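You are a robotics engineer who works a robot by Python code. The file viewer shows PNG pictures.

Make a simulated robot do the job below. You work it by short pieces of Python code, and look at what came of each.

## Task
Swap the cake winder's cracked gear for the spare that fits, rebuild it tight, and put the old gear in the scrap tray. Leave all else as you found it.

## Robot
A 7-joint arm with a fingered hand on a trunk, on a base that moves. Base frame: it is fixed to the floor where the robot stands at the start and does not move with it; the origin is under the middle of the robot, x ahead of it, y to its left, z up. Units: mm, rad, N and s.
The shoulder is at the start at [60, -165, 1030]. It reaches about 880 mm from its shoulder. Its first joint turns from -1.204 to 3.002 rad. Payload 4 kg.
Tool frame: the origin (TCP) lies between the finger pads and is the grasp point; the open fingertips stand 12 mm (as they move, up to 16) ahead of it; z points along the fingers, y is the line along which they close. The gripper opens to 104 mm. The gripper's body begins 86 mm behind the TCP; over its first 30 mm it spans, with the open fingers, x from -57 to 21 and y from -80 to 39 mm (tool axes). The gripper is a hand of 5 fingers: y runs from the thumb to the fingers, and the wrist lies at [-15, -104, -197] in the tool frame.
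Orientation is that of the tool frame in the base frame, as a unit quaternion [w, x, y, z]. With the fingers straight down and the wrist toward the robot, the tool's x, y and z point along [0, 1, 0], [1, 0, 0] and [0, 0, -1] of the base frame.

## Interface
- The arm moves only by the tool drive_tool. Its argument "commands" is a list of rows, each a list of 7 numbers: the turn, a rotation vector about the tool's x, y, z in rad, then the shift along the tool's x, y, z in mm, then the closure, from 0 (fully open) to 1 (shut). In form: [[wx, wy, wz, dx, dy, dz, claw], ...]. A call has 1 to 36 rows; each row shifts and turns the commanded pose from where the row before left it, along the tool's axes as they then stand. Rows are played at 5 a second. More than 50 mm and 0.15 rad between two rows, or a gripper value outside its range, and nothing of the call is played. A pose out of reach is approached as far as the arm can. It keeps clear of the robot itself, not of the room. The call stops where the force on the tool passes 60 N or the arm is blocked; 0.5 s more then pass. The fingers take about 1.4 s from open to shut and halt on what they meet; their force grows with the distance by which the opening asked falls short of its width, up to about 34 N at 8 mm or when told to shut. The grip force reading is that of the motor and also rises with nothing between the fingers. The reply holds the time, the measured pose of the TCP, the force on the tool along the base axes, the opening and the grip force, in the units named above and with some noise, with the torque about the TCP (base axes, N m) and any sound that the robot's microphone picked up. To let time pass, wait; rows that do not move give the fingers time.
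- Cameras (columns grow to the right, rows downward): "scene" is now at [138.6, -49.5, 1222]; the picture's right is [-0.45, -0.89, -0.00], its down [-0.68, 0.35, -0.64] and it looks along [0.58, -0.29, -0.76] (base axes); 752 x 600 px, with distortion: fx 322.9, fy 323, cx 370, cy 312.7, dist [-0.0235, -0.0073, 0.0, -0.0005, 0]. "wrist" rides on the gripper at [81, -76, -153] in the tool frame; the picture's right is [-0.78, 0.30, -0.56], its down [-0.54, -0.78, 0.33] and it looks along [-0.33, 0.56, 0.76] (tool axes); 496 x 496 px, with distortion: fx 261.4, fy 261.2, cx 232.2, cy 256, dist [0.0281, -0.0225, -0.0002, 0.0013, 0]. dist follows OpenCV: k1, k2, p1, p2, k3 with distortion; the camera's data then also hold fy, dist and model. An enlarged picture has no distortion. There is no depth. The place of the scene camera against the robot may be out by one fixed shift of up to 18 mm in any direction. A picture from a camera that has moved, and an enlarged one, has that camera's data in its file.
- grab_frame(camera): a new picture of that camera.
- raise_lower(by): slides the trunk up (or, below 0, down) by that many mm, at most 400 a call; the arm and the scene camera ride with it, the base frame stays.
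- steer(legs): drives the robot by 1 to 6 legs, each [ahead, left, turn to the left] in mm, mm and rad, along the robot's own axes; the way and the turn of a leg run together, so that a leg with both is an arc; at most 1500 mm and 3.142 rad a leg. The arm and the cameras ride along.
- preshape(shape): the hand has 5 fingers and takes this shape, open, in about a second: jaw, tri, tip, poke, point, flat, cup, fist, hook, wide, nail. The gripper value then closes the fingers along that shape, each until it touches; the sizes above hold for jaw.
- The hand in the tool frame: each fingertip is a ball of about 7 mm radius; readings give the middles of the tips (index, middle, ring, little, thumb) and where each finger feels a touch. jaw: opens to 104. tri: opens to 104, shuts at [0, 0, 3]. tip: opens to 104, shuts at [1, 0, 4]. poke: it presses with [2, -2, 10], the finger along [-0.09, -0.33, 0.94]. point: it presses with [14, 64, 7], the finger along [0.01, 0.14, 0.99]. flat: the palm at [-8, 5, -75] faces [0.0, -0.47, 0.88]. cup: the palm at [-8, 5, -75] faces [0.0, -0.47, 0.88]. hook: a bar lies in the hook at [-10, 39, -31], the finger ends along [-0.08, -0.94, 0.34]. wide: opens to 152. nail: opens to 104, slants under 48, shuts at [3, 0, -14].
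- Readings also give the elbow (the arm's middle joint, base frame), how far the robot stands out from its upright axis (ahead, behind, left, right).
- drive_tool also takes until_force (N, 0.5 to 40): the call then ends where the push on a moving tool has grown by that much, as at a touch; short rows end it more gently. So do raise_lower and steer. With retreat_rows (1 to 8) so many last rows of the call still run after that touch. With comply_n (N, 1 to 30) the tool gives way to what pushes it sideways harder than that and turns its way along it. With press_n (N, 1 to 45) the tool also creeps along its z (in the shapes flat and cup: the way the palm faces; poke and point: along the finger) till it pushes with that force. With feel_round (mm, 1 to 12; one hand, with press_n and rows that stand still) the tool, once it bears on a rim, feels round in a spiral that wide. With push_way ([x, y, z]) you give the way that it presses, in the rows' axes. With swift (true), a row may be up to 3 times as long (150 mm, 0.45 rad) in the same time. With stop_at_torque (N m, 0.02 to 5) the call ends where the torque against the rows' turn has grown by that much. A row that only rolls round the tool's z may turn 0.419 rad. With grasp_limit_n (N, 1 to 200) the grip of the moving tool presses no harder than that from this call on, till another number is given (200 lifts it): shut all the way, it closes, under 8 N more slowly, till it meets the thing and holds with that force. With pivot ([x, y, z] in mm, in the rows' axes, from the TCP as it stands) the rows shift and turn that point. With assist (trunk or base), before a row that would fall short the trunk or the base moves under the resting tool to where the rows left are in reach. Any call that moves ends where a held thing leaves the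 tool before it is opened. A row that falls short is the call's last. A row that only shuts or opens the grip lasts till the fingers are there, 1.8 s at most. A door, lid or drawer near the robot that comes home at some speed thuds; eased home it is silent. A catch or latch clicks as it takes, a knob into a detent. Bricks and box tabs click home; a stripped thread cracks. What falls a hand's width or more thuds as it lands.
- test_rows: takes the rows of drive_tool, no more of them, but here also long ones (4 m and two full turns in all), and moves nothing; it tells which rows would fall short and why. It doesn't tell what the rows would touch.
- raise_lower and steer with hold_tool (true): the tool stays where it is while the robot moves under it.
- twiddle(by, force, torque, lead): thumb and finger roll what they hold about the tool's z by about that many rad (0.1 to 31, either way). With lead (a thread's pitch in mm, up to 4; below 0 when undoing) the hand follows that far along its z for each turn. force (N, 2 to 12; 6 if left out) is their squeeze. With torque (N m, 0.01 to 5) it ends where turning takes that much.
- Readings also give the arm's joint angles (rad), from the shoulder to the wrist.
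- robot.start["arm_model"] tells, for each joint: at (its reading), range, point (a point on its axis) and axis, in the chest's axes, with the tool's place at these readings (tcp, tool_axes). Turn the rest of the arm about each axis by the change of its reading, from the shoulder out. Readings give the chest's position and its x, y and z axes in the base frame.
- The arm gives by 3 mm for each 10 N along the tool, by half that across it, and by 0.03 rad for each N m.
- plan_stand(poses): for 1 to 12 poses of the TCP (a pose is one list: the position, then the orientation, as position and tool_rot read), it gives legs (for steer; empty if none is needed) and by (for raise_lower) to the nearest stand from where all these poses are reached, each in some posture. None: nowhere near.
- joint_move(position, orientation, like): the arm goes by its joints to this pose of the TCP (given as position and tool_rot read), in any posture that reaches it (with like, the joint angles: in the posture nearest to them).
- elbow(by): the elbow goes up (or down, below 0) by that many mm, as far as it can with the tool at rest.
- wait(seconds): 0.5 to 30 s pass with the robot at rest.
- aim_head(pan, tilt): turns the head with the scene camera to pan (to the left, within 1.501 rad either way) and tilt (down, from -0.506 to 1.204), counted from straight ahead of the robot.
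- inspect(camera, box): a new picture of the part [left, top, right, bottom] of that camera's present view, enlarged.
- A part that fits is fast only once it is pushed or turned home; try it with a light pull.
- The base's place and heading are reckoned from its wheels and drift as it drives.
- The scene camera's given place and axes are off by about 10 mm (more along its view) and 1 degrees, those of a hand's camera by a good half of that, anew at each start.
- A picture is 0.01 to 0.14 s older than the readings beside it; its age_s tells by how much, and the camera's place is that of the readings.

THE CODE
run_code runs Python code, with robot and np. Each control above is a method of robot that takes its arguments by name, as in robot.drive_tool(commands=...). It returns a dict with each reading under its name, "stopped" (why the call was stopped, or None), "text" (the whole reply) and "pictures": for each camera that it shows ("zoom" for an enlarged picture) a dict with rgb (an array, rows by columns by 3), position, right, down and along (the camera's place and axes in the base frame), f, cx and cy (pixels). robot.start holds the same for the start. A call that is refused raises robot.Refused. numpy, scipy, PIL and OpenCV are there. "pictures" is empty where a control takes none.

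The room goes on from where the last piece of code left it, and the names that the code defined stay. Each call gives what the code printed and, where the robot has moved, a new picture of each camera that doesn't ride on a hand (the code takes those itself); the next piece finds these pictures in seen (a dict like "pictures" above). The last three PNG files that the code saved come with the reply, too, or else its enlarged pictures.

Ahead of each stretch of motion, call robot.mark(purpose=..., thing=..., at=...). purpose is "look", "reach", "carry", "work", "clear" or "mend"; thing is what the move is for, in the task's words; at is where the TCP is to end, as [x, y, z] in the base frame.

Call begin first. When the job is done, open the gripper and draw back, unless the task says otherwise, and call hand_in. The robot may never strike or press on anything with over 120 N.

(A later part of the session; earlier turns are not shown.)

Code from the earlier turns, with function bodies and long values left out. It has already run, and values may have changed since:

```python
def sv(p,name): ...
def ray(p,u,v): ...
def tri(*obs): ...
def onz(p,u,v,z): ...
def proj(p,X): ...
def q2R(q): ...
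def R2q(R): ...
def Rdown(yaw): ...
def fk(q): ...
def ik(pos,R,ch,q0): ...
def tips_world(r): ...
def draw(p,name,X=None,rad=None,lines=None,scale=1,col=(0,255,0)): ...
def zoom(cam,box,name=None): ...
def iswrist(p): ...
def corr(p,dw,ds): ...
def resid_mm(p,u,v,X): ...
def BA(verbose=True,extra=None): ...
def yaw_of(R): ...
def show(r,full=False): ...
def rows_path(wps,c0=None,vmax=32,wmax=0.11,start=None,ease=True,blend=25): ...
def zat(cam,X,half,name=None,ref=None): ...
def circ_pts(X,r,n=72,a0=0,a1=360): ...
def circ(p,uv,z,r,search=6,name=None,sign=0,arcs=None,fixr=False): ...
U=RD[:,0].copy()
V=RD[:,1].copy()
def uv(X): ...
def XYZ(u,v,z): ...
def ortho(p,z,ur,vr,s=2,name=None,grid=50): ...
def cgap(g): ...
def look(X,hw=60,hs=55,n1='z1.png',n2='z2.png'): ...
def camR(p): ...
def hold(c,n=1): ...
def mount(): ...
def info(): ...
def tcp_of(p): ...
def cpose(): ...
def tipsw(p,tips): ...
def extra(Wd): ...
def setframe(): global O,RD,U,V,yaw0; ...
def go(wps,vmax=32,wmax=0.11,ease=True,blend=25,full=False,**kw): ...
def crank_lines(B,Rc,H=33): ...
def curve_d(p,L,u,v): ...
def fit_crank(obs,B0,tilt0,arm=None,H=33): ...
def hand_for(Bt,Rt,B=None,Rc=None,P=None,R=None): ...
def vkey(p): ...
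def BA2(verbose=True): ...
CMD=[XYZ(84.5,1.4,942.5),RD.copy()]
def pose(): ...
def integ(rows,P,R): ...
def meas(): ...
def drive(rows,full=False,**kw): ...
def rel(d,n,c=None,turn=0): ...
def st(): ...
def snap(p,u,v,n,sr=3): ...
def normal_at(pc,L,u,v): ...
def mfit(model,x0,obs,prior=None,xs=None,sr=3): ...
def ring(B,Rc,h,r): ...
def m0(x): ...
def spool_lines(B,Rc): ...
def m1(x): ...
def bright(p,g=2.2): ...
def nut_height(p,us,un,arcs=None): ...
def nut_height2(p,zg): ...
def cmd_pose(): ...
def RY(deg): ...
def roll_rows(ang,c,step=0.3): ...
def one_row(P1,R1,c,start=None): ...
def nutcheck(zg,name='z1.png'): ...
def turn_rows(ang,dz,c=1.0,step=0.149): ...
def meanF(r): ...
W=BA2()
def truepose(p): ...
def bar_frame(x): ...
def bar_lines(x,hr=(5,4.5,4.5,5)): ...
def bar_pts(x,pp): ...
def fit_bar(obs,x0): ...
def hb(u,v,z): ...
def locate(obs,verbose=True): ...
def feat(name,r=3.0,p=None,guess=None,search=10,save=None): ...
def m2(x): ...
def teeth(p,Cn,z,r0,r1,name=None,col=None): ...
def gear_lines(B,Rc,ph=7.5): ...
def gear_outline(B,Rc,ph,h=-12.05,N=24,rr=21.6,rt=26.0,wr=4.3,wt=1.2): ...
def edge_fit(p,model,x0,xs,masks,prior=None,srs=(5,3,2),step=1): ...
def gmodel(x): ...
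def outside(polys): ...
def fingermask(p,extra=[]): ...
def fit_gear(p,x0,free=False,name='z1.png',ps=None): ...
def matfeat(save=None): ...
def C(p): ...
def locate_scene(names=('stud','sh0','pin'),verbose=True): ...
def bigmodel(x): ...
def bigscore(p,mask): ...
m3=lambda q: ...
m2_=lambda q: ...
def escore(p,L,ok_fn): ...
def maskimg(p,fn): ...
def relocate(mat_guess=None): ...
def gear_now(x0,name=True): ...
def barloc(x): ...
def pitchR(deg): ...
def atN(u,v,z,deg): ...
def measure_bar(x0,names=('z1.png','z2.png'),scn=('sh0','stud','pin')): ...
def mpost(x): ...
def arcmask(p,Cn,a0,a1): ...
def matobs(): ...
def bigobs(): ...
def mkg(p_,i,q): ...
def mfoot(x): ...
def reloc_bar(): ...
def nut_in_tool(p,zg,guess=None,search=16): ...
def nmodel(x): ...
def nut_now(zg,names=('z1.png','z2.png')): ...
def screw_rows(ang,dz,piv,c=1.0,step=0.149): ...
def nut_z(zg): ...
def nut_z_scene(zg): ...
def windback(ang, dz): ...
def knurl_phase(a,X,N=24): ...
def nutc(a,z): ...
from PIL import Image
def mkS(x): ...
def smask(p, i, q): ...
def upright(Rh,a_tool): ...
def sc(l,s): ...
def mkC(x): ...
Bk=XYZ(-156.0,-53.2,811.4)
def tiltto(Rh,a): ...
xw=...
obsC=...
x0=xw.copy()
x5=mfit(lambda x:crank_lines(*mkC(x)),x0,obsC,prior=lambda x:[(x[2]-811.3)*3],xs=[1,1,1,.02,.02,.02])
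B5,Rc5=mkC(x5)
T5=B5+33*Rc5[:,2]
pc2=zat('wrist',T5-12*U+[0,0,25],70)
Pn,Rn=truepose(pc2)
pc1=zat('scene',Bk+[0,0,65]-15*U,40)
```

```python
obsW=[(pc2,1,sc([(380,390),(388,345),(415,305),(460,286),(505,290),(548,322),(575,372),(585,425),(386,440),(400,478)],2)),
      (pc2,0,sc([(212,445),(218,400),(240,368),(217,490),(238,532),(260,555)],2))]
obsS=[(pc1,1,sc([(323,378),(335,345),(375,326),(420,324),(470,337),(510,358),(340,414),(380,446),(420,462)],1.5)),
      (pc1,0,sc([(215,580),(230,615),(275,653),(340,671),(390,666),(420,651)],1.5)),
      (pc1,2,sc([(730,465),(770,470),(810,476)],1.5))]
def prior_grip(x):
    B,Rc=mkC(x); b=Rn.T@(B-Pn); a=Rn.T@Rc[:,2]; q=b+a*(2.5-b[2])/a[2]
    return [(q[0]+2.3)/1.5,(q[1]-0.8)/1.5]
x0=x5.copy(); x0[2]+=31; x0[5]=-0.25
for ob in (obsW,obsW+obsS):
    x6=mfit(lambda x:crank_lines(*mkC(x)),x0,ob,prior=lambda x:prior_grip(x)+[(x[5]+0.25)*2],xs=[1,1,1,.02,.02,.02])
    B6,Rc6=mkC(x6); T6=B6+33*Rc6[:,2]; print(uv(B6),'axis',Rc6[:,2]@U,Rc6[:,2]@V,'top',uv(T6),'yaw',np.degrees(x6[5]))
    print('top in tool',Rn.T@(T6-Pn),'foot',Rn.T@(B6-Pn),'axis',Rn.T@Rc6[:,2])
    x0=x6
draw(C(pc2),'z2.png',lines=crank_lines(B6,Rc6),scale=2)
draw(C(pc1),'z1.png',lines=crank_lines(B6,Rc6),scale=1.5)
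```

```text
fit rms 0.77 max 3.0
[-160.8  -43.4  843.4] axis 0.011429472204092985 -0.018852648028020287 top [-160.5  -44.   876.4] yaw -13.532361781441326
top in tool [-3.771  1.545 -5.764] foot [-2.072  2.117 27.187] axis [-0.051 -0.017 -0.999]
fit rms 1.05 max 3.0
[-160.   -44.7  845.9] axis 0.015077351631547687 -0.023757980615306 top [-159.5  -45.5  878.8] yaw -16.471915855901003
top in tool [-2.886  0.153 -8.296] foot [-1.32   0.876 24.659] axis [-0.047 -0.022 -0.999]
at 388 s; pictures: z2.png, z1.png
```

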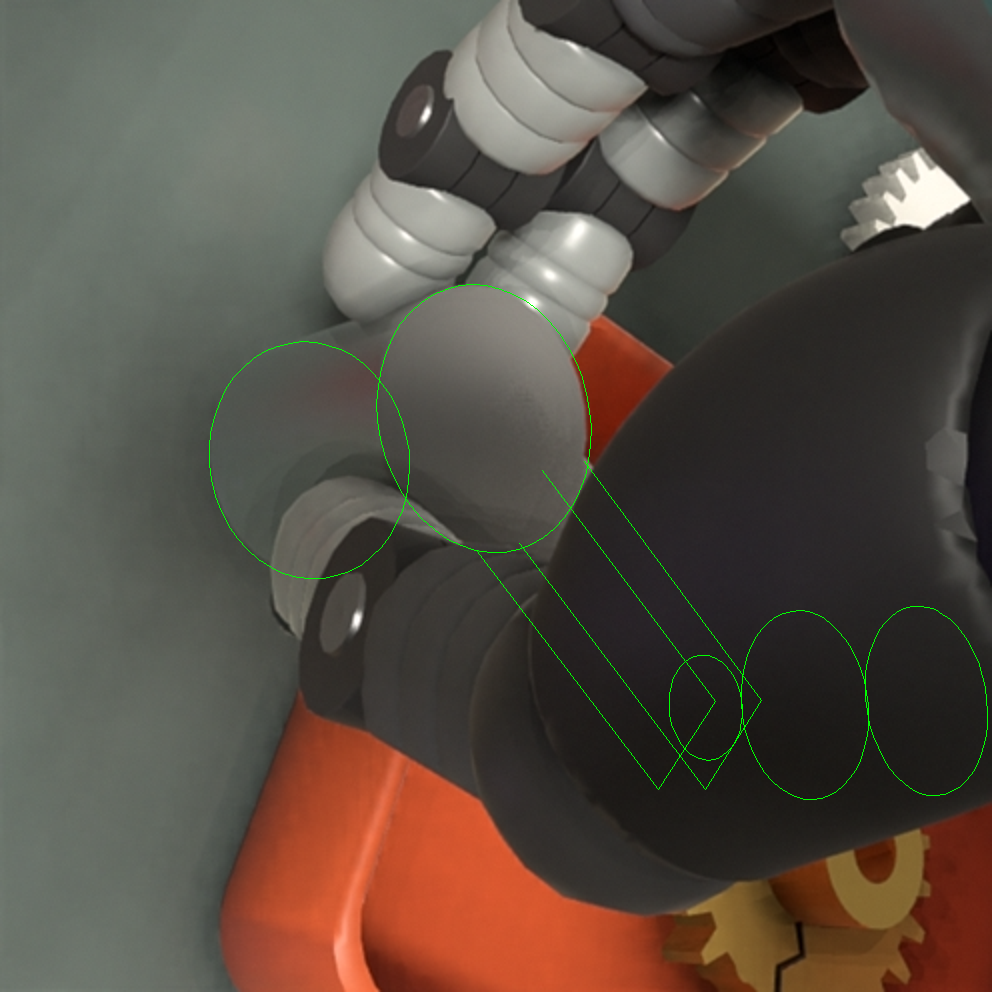

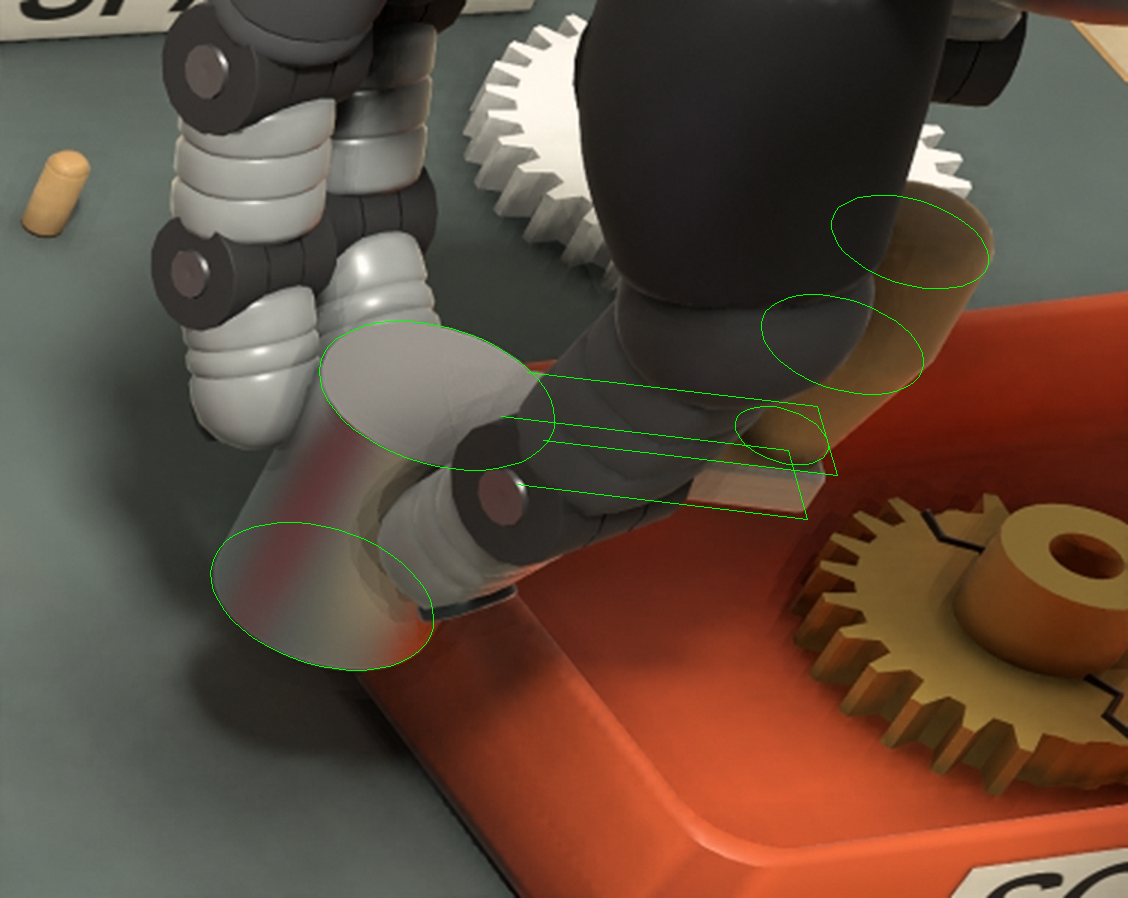

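```python
Bc_tool=np.array([-1.8,1.6,26.3]); Ac_tool=np.array([-0.049,-0.02,-0.9986])
Rt=upright(RY(20),Ac_tool)
Pt=W['sh0']+[0,0,10]-Rt@Bc_tool; print(uv(Pt))
go([(XYZ(-135,-37,922),upright(RY(9),Ac_tool),1.0),(XYZ(-40,-10,930),Rt,1.0),(Pt,Rt,1.0)],blend=35,vmax=28)
info(); st()
locate_scene(('stud','sh0','pin'))
locate([matobs(),feat('stud')])
pw=zat('wrist',W['sh0']+[0,0,22],70); Pn,Rn=truepose(pw)
ps=zat('scene',W['sh0']+[0,0,22]-10*U,42)
B=Pn+Rn@Bc_tool; a=Rn@Ac_tool; x7=np.r_[B,-a[1],a[0],0]
draw(C(pw),'z1.png',X=W['sh0'],lines=crank_lines(*mkC(x7)),scale=2)
draw(C(ps),'z2.png',X=W['sh0'],lines=crank_lines(*mkC(x7)),scale=1.5)
```

```text
[  2.5  -2.1 922.1]
t 391.0 stop None pos [448.5, -365.6, 920.7] yaw -3.67 z [-0.021 -0.042 -0.999] F [-0.3, 0.4, 0.3] M [0.02, 0.0, -0.02] gap 18.3 ff 14.0
['fingertips: [[7.6, 11.9, 2.6], [-9.0, 17.0, 4.3], [-25.3, -4.0, -66.7], [-37.5, -6.6, -70.9], [-0.2, -17.1, 3.9]]', 'touch: [[5.1, 8.6, 2.8], [-7.1, 13.4, 3.5], -, -, [-0.8, -11.5, 1.8]]']
  cmd [  2.5  -2.1 922.1] cam [  2.3   1.6 921.4] read [  4.4   1.3 920.7] yaw 19.03 tilt(u,v) -0.054 -0.001
circle [ 508.1 -222.1  877.8] r 2.98 uv 373.8 297.8 inl 120 / 120
circle [ 445.2 -368.2  885.9] r 3.28 uv 372.2 306.7 inl 71 / 83
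circle [ 416.  -439.8  869.9] r 3.27 uv 374.9 299.1 inl 83 / 100
  scene shift [ 0.1 -0.1  0. ] [-0.14  0.2   0.6  -0.39 -0.45  0.18]
  edge fit n 26 inl 26 med 0.24
circle [ 508.4 -222.4  877.8] r 2.99 uv 257.0 252.6 inl 120 / 120
  shift [ 0.   0.8 -0.3] res [-0.13 -0.26  0.11  0.25] true TCP [  3.1   1.4 921.2] cmd [  2.5  -2.1 922.1]
at 391 s; pictures: scene, z1.png, z2.png
```

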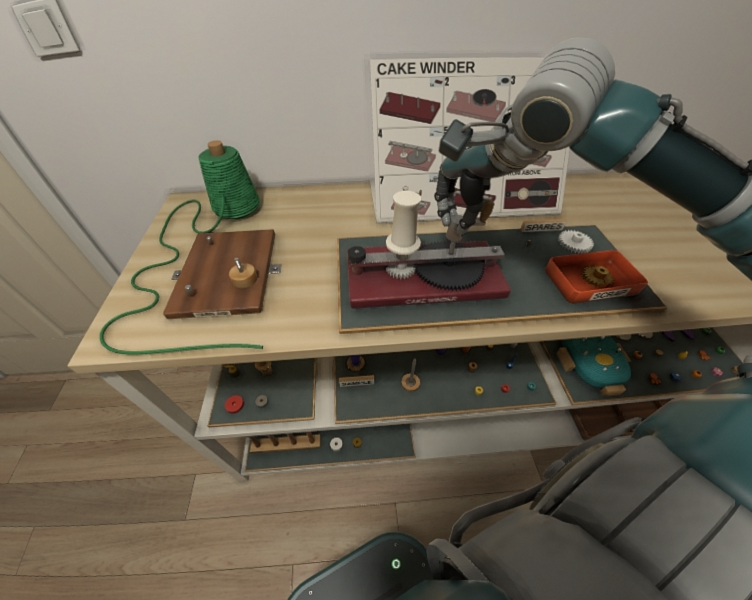

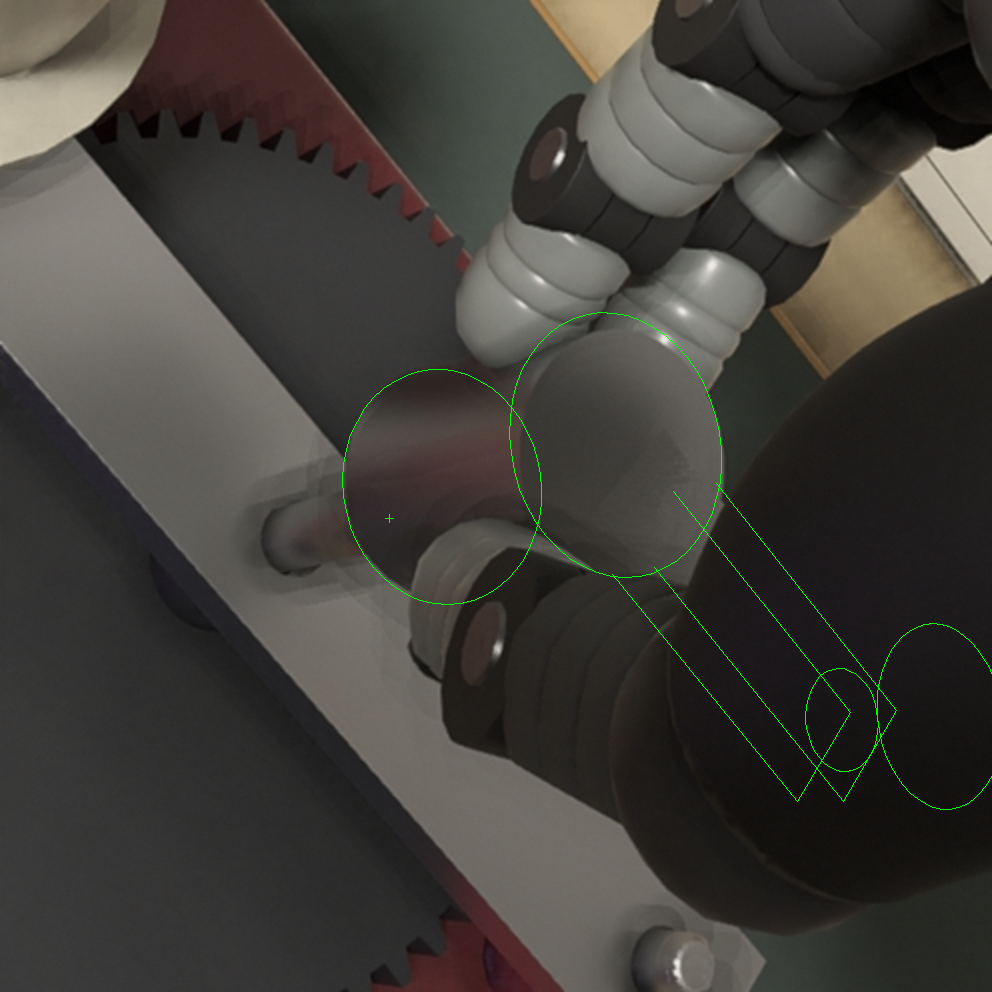

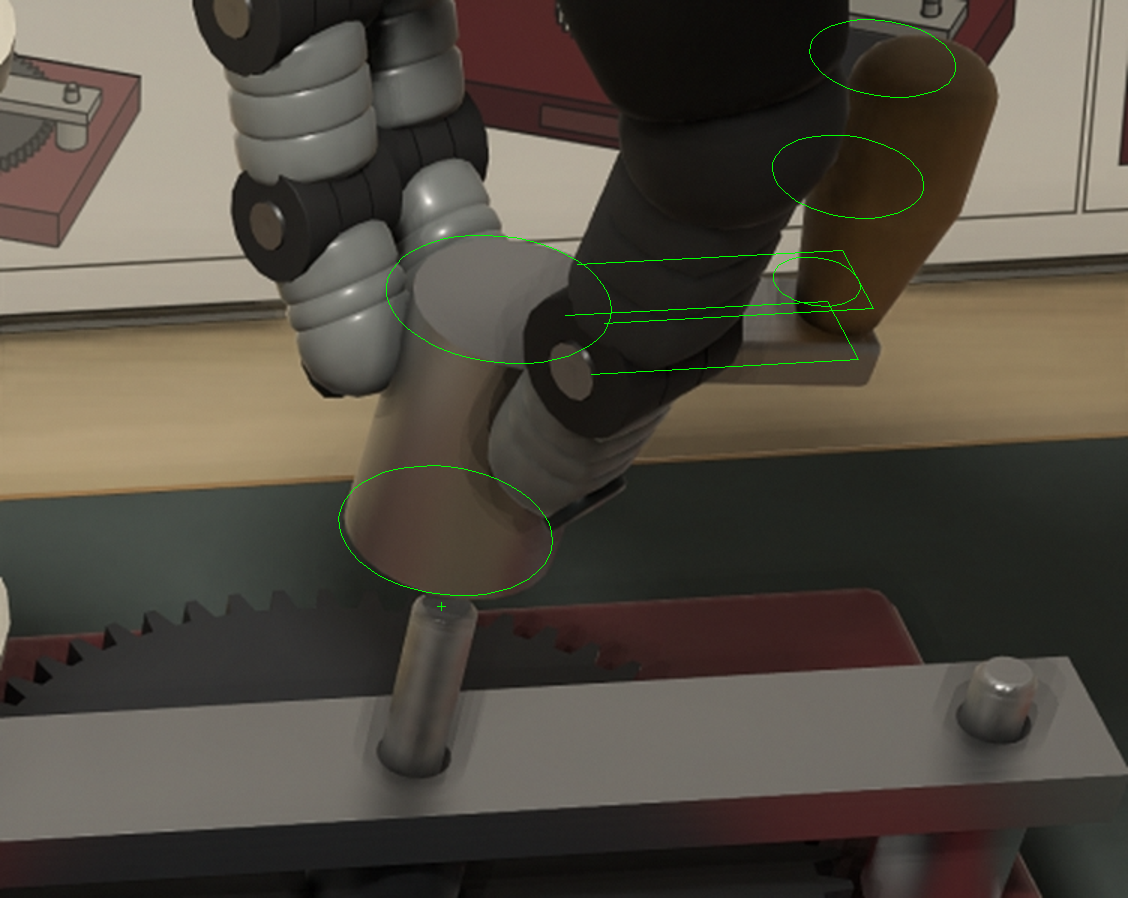

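```python
locate_scene(('stud','pin'))
ps=zat('scene',W['sh0']+[0,0,22]-10*U,42)
def stretch(p,lo=0,hi=150):
    return np.clip((p['rgb'].astype(float)-lo)/(hi-lo)*255,0,255).astype(np.uint8)
Image.fromarray(stretch(ps,10,150)).resize((1504,1200),Image.BICUBIC).save('z2.png')
pw=zat('wrist',W['sh0']+[0,0,22],48); Pn,Rn=truepose(pw)
Image.fromarray(stretch(pw,25,125)).resize((992,992),Image.BICUBIC).save('z1.png')
```

```text
circle [ 508.2 -222.1  877.8] r 2.98 uv 373.8 297.7 inl 120 / 120
circle [ 416.  -439.8  869.9] r 3.27 uv 374.9 299.2 inl 83 / 101
  scene shift [ 0.3  0.1 -0.3] [ 0.07  0.02 -0.09 -0.02]
at 391 s; pictures: z2.png, z1.png
```

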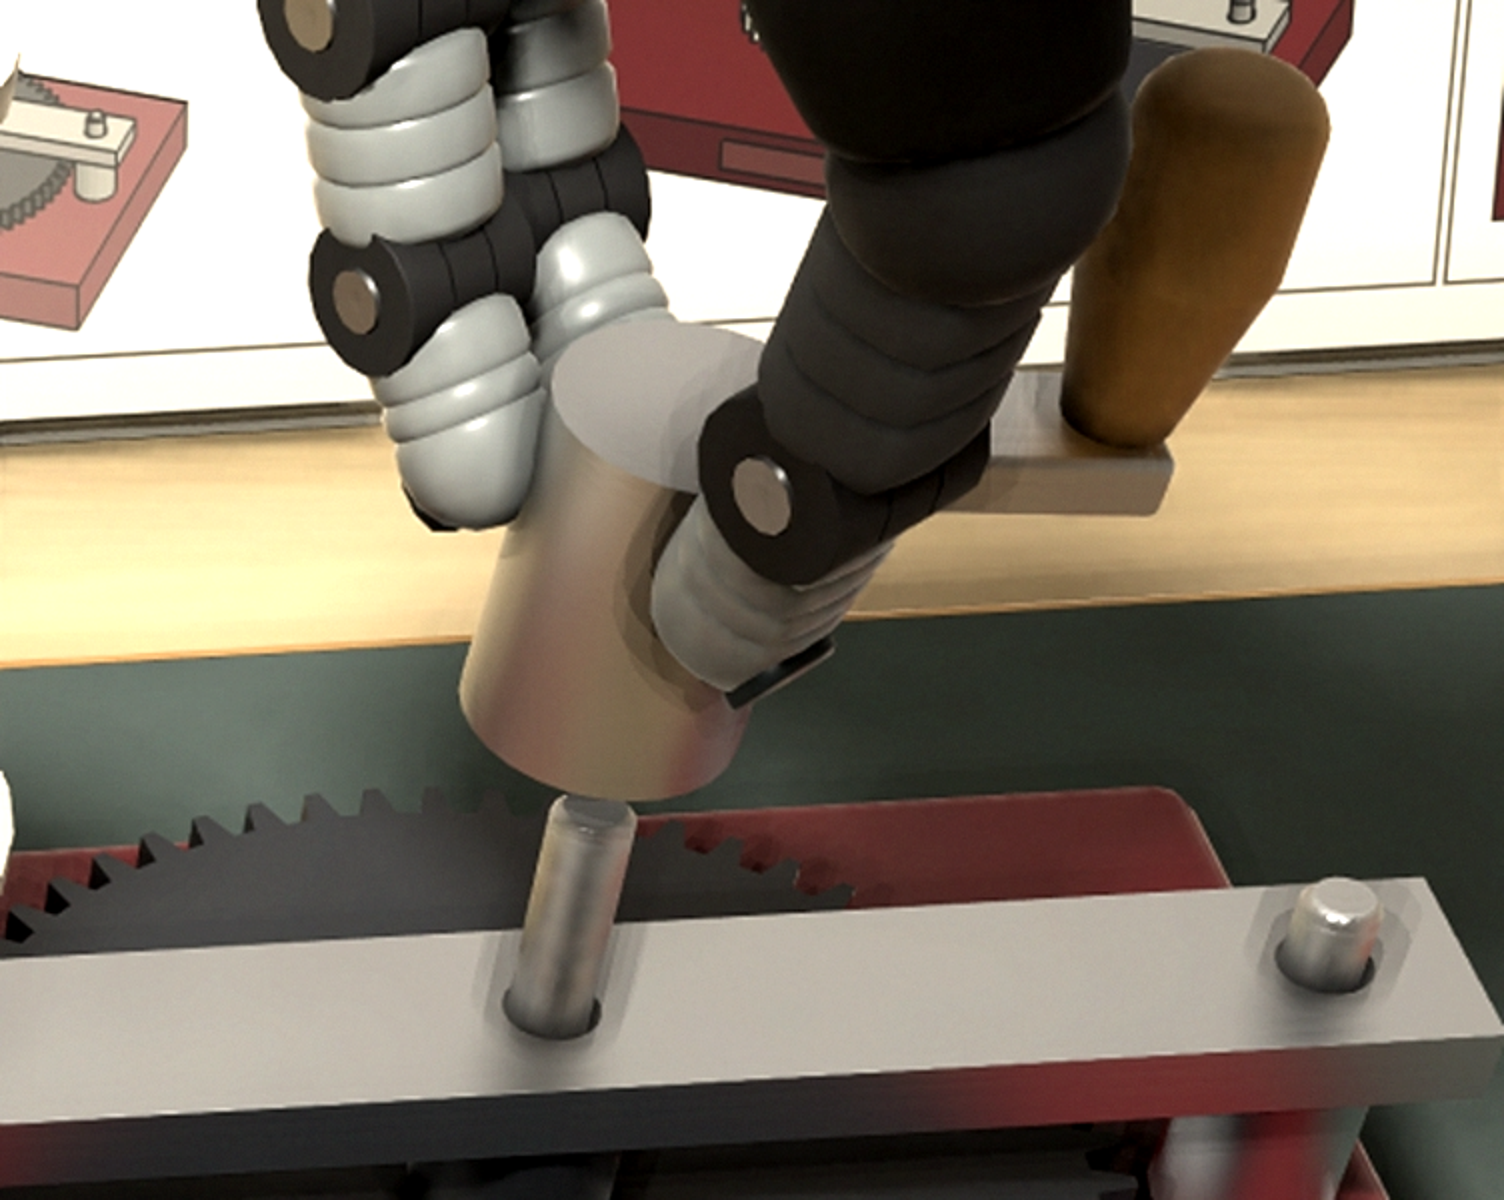

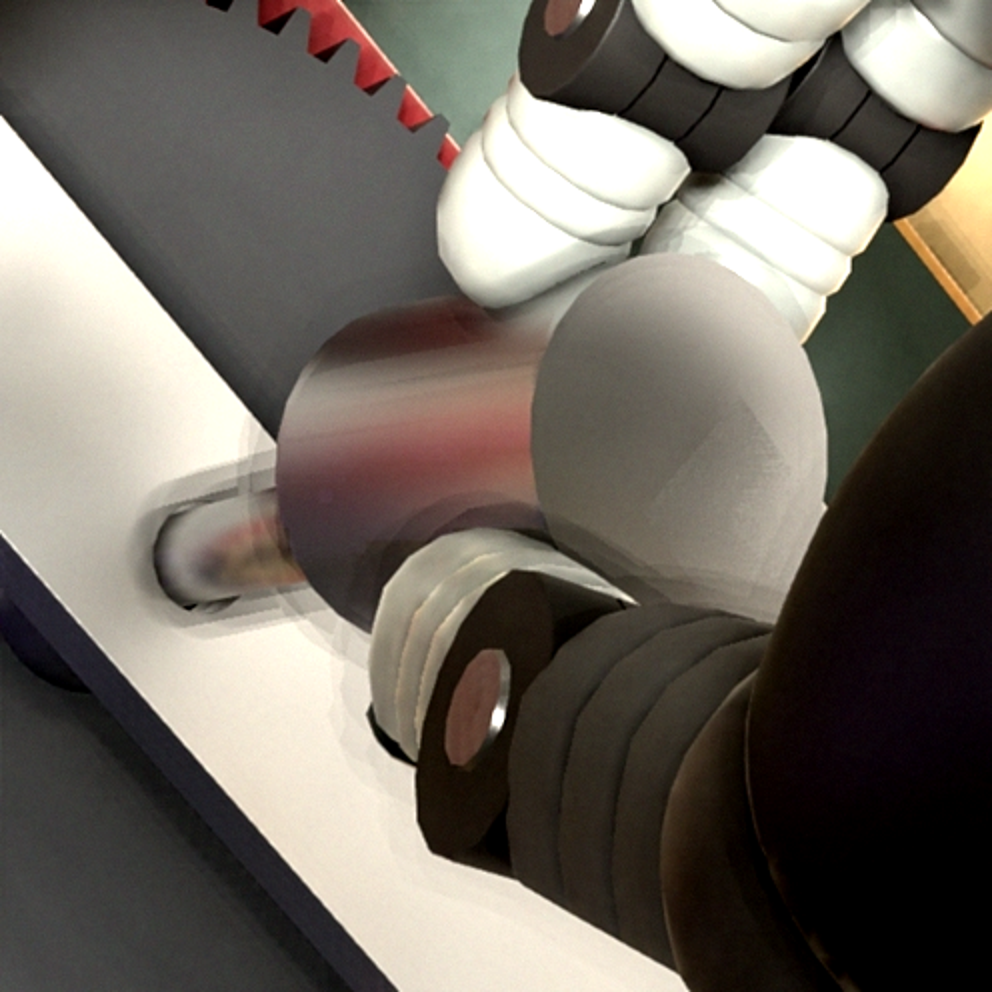

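```python
obsW=[(pw,1,sc([(531,420),(540,365),(570,303),(615,265),(665,253),(720,265),(775,308),(812,375),(827,450),(536,480),(547,520)],2)),
      (pw,0,sc([(277,470),(284,415),(305,368),(340,332),(284,530),(305,578),(335,610),(360,628)],2))]
obsS=[(ps,1,sc([(552,385),(562,355),(600,330),(650,321),(700,324),(745,336),(565,425),(600,456),(650,481),(685,491)],2)),
      (ps,0,sc([(462,705),(480,740),(520,770),(580,793),(650,800),(700,788),(730,765)],2)),
      (ps,2,sc([(1000,457),(1050,457),(1100,458)],2))]
def prior_grip(x):
    B,Rc=mkC(x); b=Rn.T@(B-Pn); a=Rn.T@Rc[:,2]; q=b+a*(3-b[2])/a[2]
    return [(q[0]+3.0)/2,(q[1]-0.2)/1.5]
x0=x7.copy()
for ob in (obsW,obsS,obsW+obsS):
    x8=mfit(lambda x:crank_lines(*mkC(x)),x0,ob,prior=lambda x:prior_grip(x)+[(x[5])*2],xs=[1,1,1,.02,.02,.02],sr=2)
    B8,Rc8=mkC(x8); T8=B8+33*Rc8[:,2]; print(uv(B8),'axis',Rc8[:,2]@U,Rc8[:,2]@V,'top',uv(T8),'yaw',np.degrees(x8[5]))
    print('   top in tool',Rn.T@(T8-Pn),'foot',Rn.T@(B8-Pn),'axis',Rn.T@Rc8[:,2])
shl=[ring(W['sh0'],np.eye(3),-1,4),ring(W['sh0'],np.eye(3),861.7-885.9,4),ring(W['sh0'],np.eye(3),861.7-885.9,4.5)]
draw(C(pw),'z1.png',lines=crank_lines(B8,Rc8)+shl,scale=2)
draw(C(ps),'z2.png',lines=crank_lines(B8,Rc8)+shl,scale=2)
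```

```text
fit rms 0.36 max 0.8
[  0.5   4.5 893.6] axis -0.06483189016292823 -0.026696059912871998 top [ -1.7   3.6 926.5] yaw -4.879212714066936
   top in tool [-5.472  0.486 -5.109] foot [-2.064  2.632 27.644] axis [-0.103 -0.065 -0.993]
fit rms 0.30 max 0.7
[  0.3   3.3 894.5] axis -0.06862410543179327 -0.024943312629867626 top [ -2.    2.5 927.4] yaw -1.8261191239207784
   top in tool [-5.456 -0.72  -5.973] foot [-1.912  1.412 26.767] axis [-0.107 -0.065 -0.992]
fit rms 1.29 max 4.0
[  0.4   4.1 894.1] axis -0.0630098004084849 -0.024941450703639345 top [ -1.7   3.3 927. ] yaw -2.5814799567249773
   top in tool [-5.383  0.191 -5.565] foot [-2.013  2.262 27.197] axis [-0.102 -0.063 -0.993]
at 391 s; pictures: z1.png, z2.png
```

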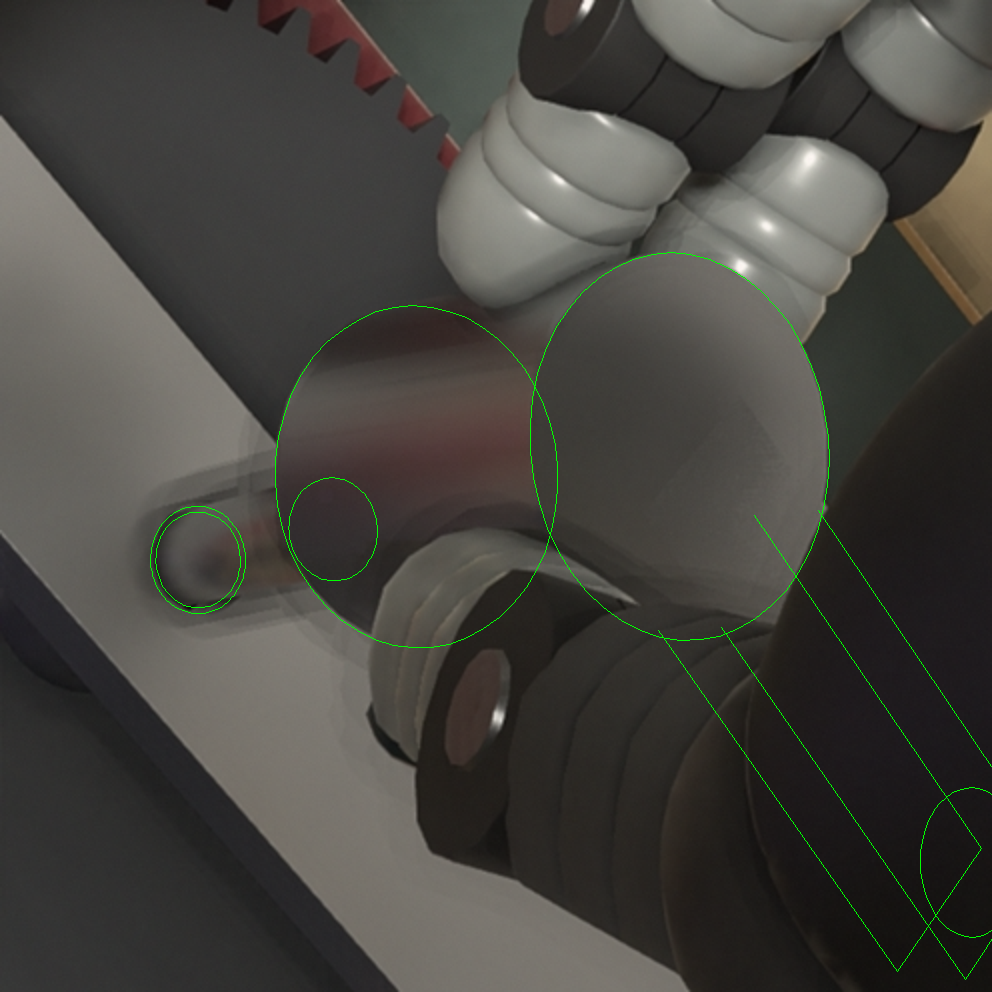

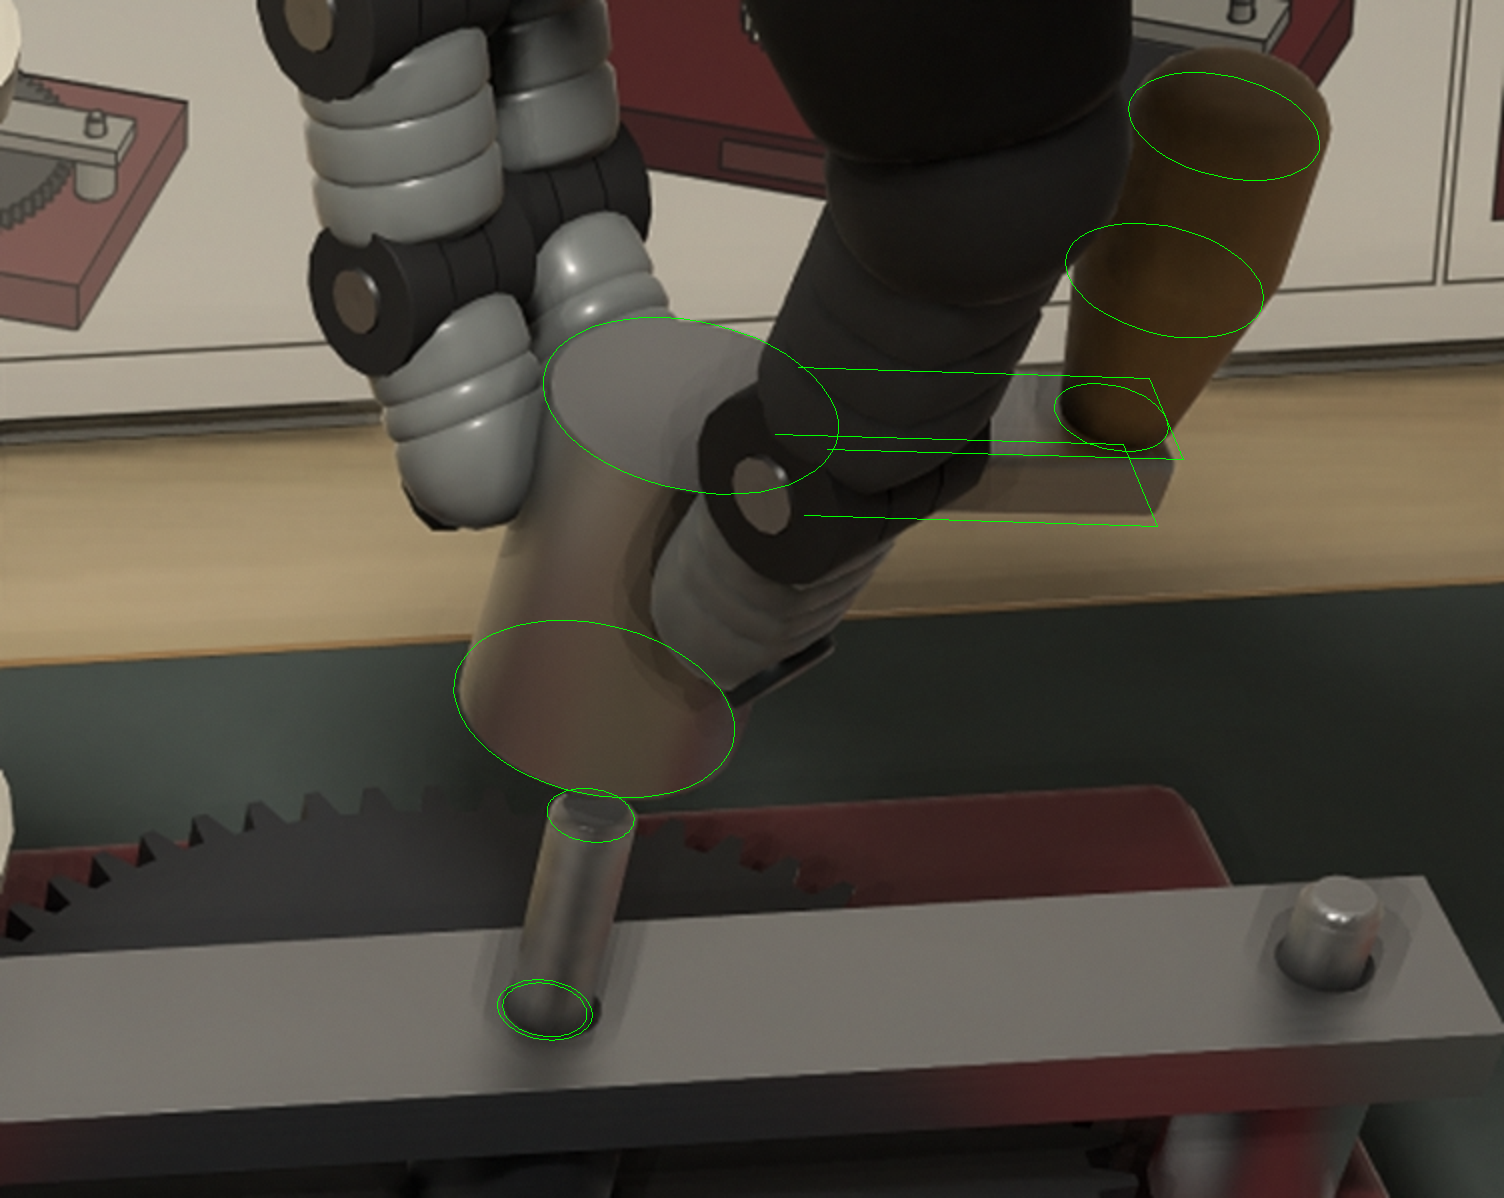

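```python
Bc_tool=Rn.T@(XYZ(0.45,3.9,894.1)-Pn); a=np.array([-0.072*U[0]-0.028*V[0],-0.072*U[1]-0.028*V[1],1]); a/=np.linalg.norm(a); Ac_tool=Rn.T@a
Rt=upright(Rn,Ac_tool); Pt=W['sh0']+[0,0,2.8]-Rt@Bc_tool
CMD[0],CMD[1]=Pn.copy(),Rn.copy()
print(uv(Pt))
rw=one_row(Pt,Rt,1.0)[0]
rows=rows_path([(Pt,Rt,1.0)],vmax=3,wmax=0.03,ease=False); print(len(rows))
r=drive(rows,until_force=3); info(); st()
locate_scene(('stud','pin'))
locate([matobs(),feat('stud')])
ps=zat('scene',W['sh0']+[0,0,18]-10*U,42)
pw=zat('wrist',W['sh0']+[0,0,16],48); Pn,Rn=truepose(pw)
B=Pn+Rn@Bc_tool; a=Rn@Ac_tool; x7=np.r_[B,-a[1],a[0],-0.03]; print(uv(B))
for p_,n_,lo,hi in ((pw,'z1.png',25,135),(ps,'z2.png',10,150)):
    q=dict(C(p_)); q['rgb']=stretch(p_,lo,hi); draw(q,n_,lines=crank_lines(*mkC(x7))[:2]+shl[:1],scale=2)
```

```text
[  4.6  -1.8 915.6]
3
t 392.1 stop None pos [445.5, -364.1, 915.9] yaw -3.78 z [-0.075 -0.098 -0.992] F [0.6, -0.2, -0.7] M [-0.03, 0.02, -0.01] gap 18.9 ff 14.1
['fingertips: [[7.6, 11.9, 2.6], [-9.0, 17.0, 4.3], [-25.3, -4.0, -66.7], [-37.5, -6.6, -70.9], [-0.1, -16.7, 1.7]]', 'touch: [[5.0, 9.0, 1.7], [-7.5, 13.4, 3.9], -, -, [-0.6, -12.4, 1.7]]']
  cmd [  4.6  -1.8 915.6] cam [  4.3  -1.9 916.2] read [  4.7  -2.1 915.9] yaw 19.16 tilt(u,v) -0.121 -0.030
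circle [ 508.2 -222.1  877.8] r 2.99 uv 373.9 297.8 inl 120 / 120
circle [ 416.  -439.9  869.9] r 3.19 uv 375.7 299.1 inl 88 / 94
  scene shift [ 0.4  0.  -0.4] [ 0.1  -0.01 -0.13  0.01]
  edge fit n 26 inl 26 med 0.24
circle [ 507.9 -221.6  877.8] r 3.00 uv 248.3 245.5 inl 120 / 120
  shift [ 0.3 -0.2 -0. ] res [-0.08 -0.2   0.09  0.19] true TCP [  4.3  -1.6 916.2] cmd [  4.6  -1.8 915.6]
[ -0.2   0.2 889.3]
at 392 s; pictures: scene, z1.png, z2.png
```

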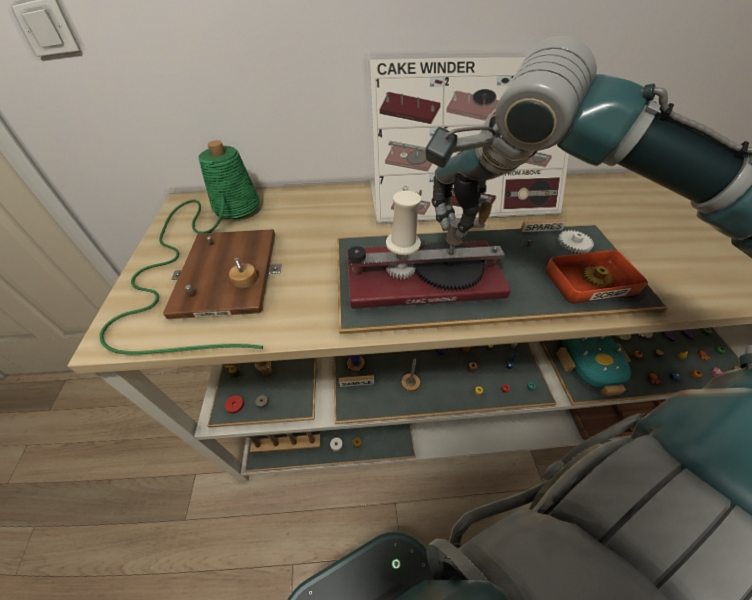

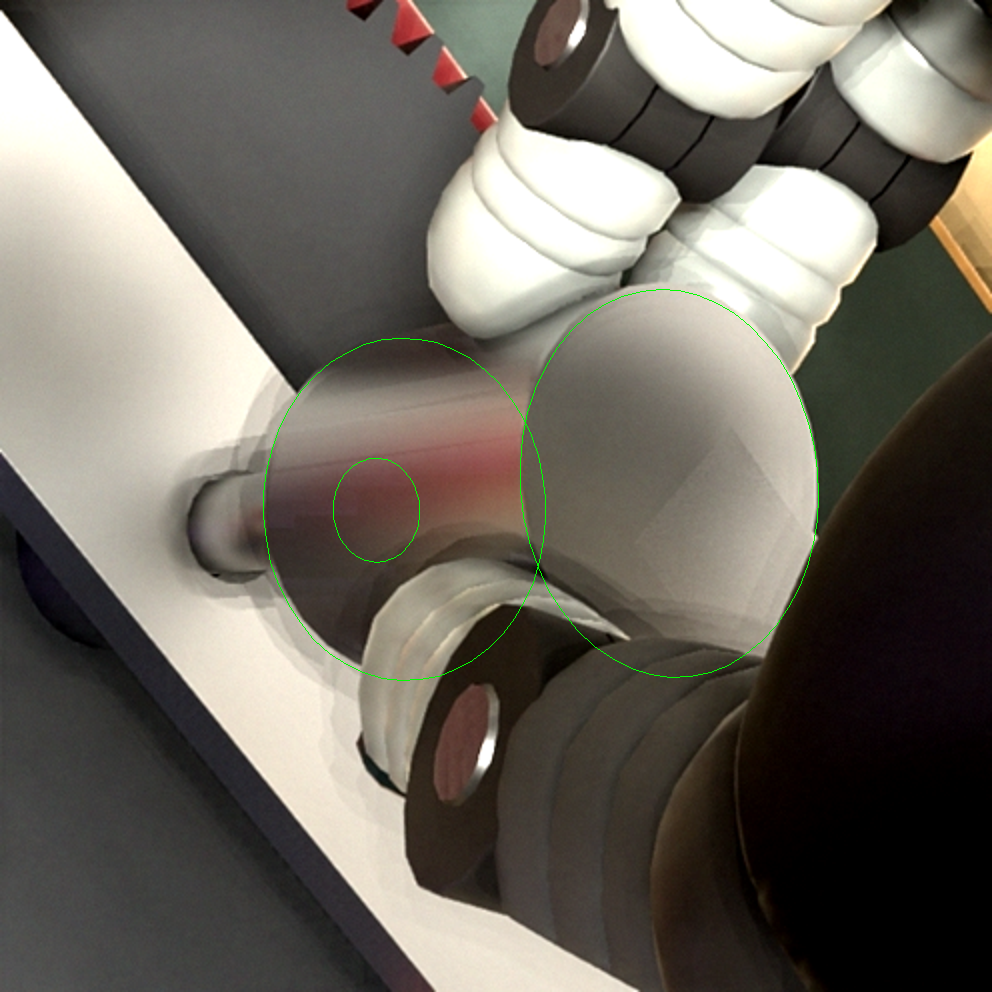

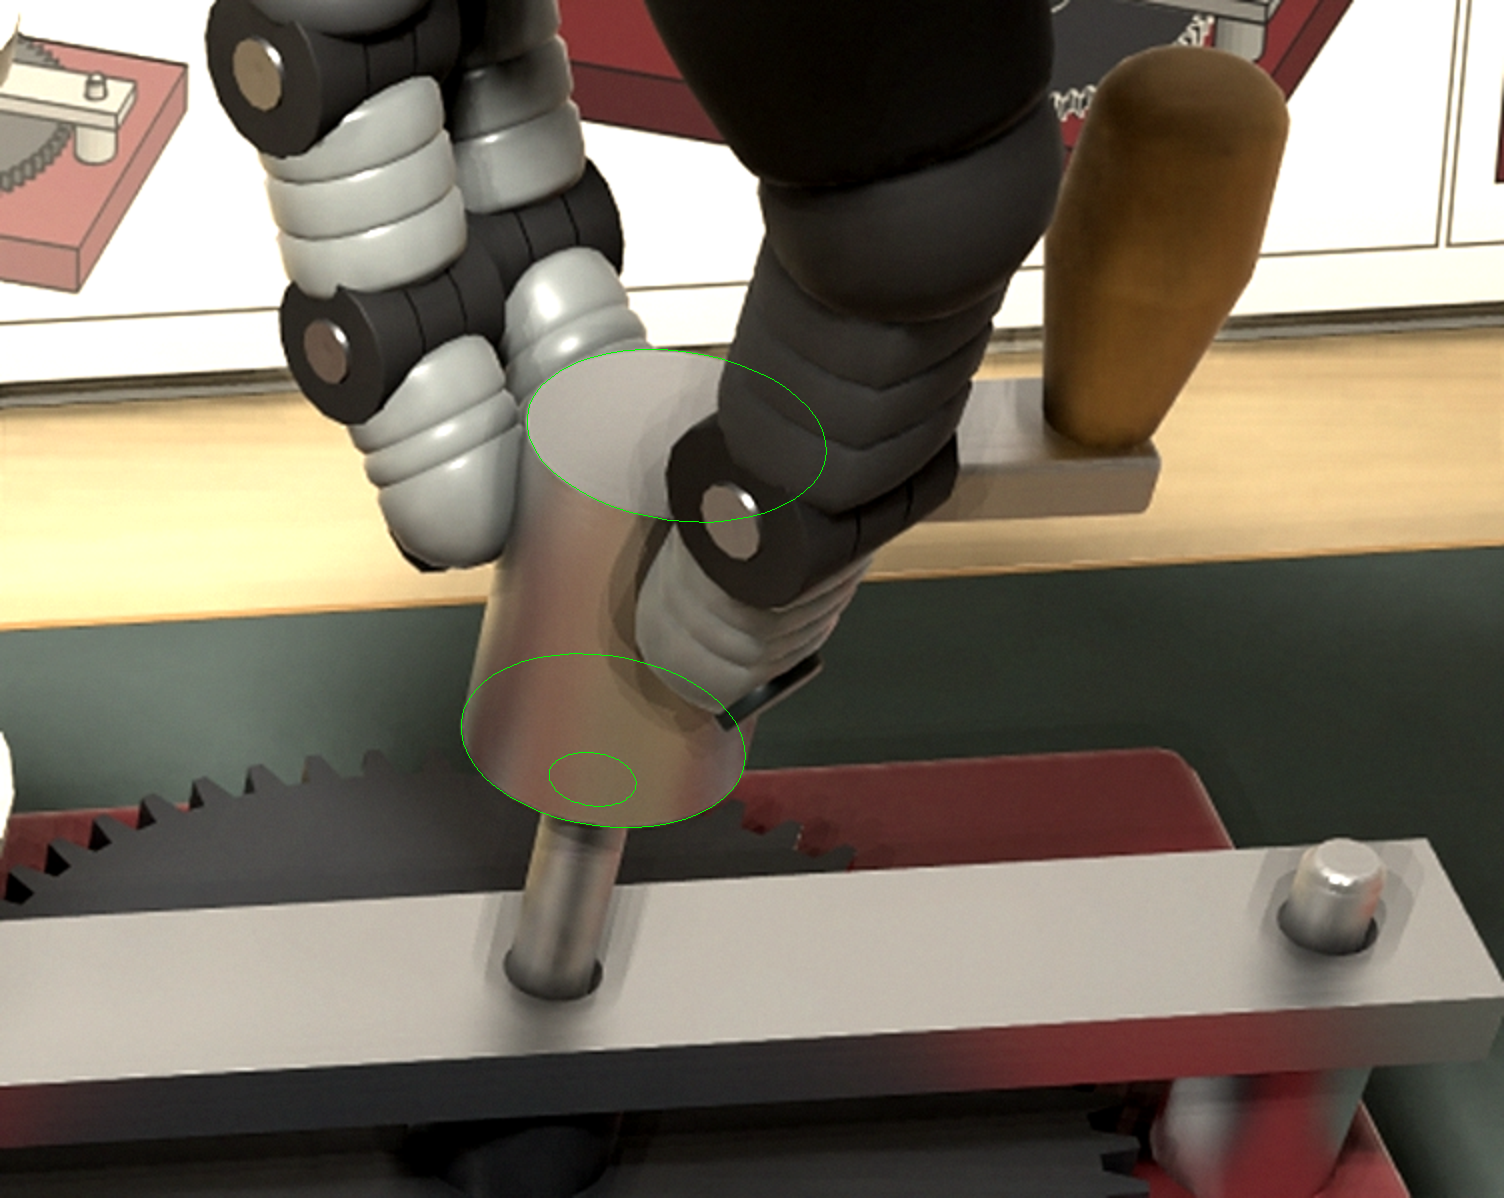

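```python
rows=rel(0.1*U-0.1*V+[0,0,-8],4,1.0)+rel([0,0,-20.5],6,1.0)
r=drive(rows,until_force=4); info(); st()
ps=zat('scene',W['sh0']+[0,0,0]-10*U,42)
xs_=np.r_[W['sh0'][:2],862.35,0,0,0]
q=dict(C(ps)); q['rgb']=stretch(ps,10,150); draw(q,'z2.png',lines=crank_lines(*mkC(xs_))[:2],scale=2)
```

```text
t 394.6 stop None pos [445.1, -363.8, 889.3] yaw -3.69 z [-0.074 -0.099 -0.992] F [0.0, 0.3, 3.2] M [0.01, 0.0, 0.01] gap 18.5 ff 18.9
['fingertips: [[7.9, 13.3, 3.3], [-9.0, 17.0, 4.3], [-25.3, -4.0, -66.7], [-37.5, -6.6, -70.9], [-0.5, -17.6, 3.4]]', 'touch: [[4.9, 10.8, 3.1], [-7.8, 12.5, 2.6], -, -, [-0.3, -11.3, 1.5]]']
  cmd [  4.7  -1.9 887.1] cam [  3.6  -3.9 888.6] read [  4.8  -2.5 889.3] yaw 19.25 tilt(u,v) -0.120 -0.029
at 395 s; pictures: scene, z2.png
```

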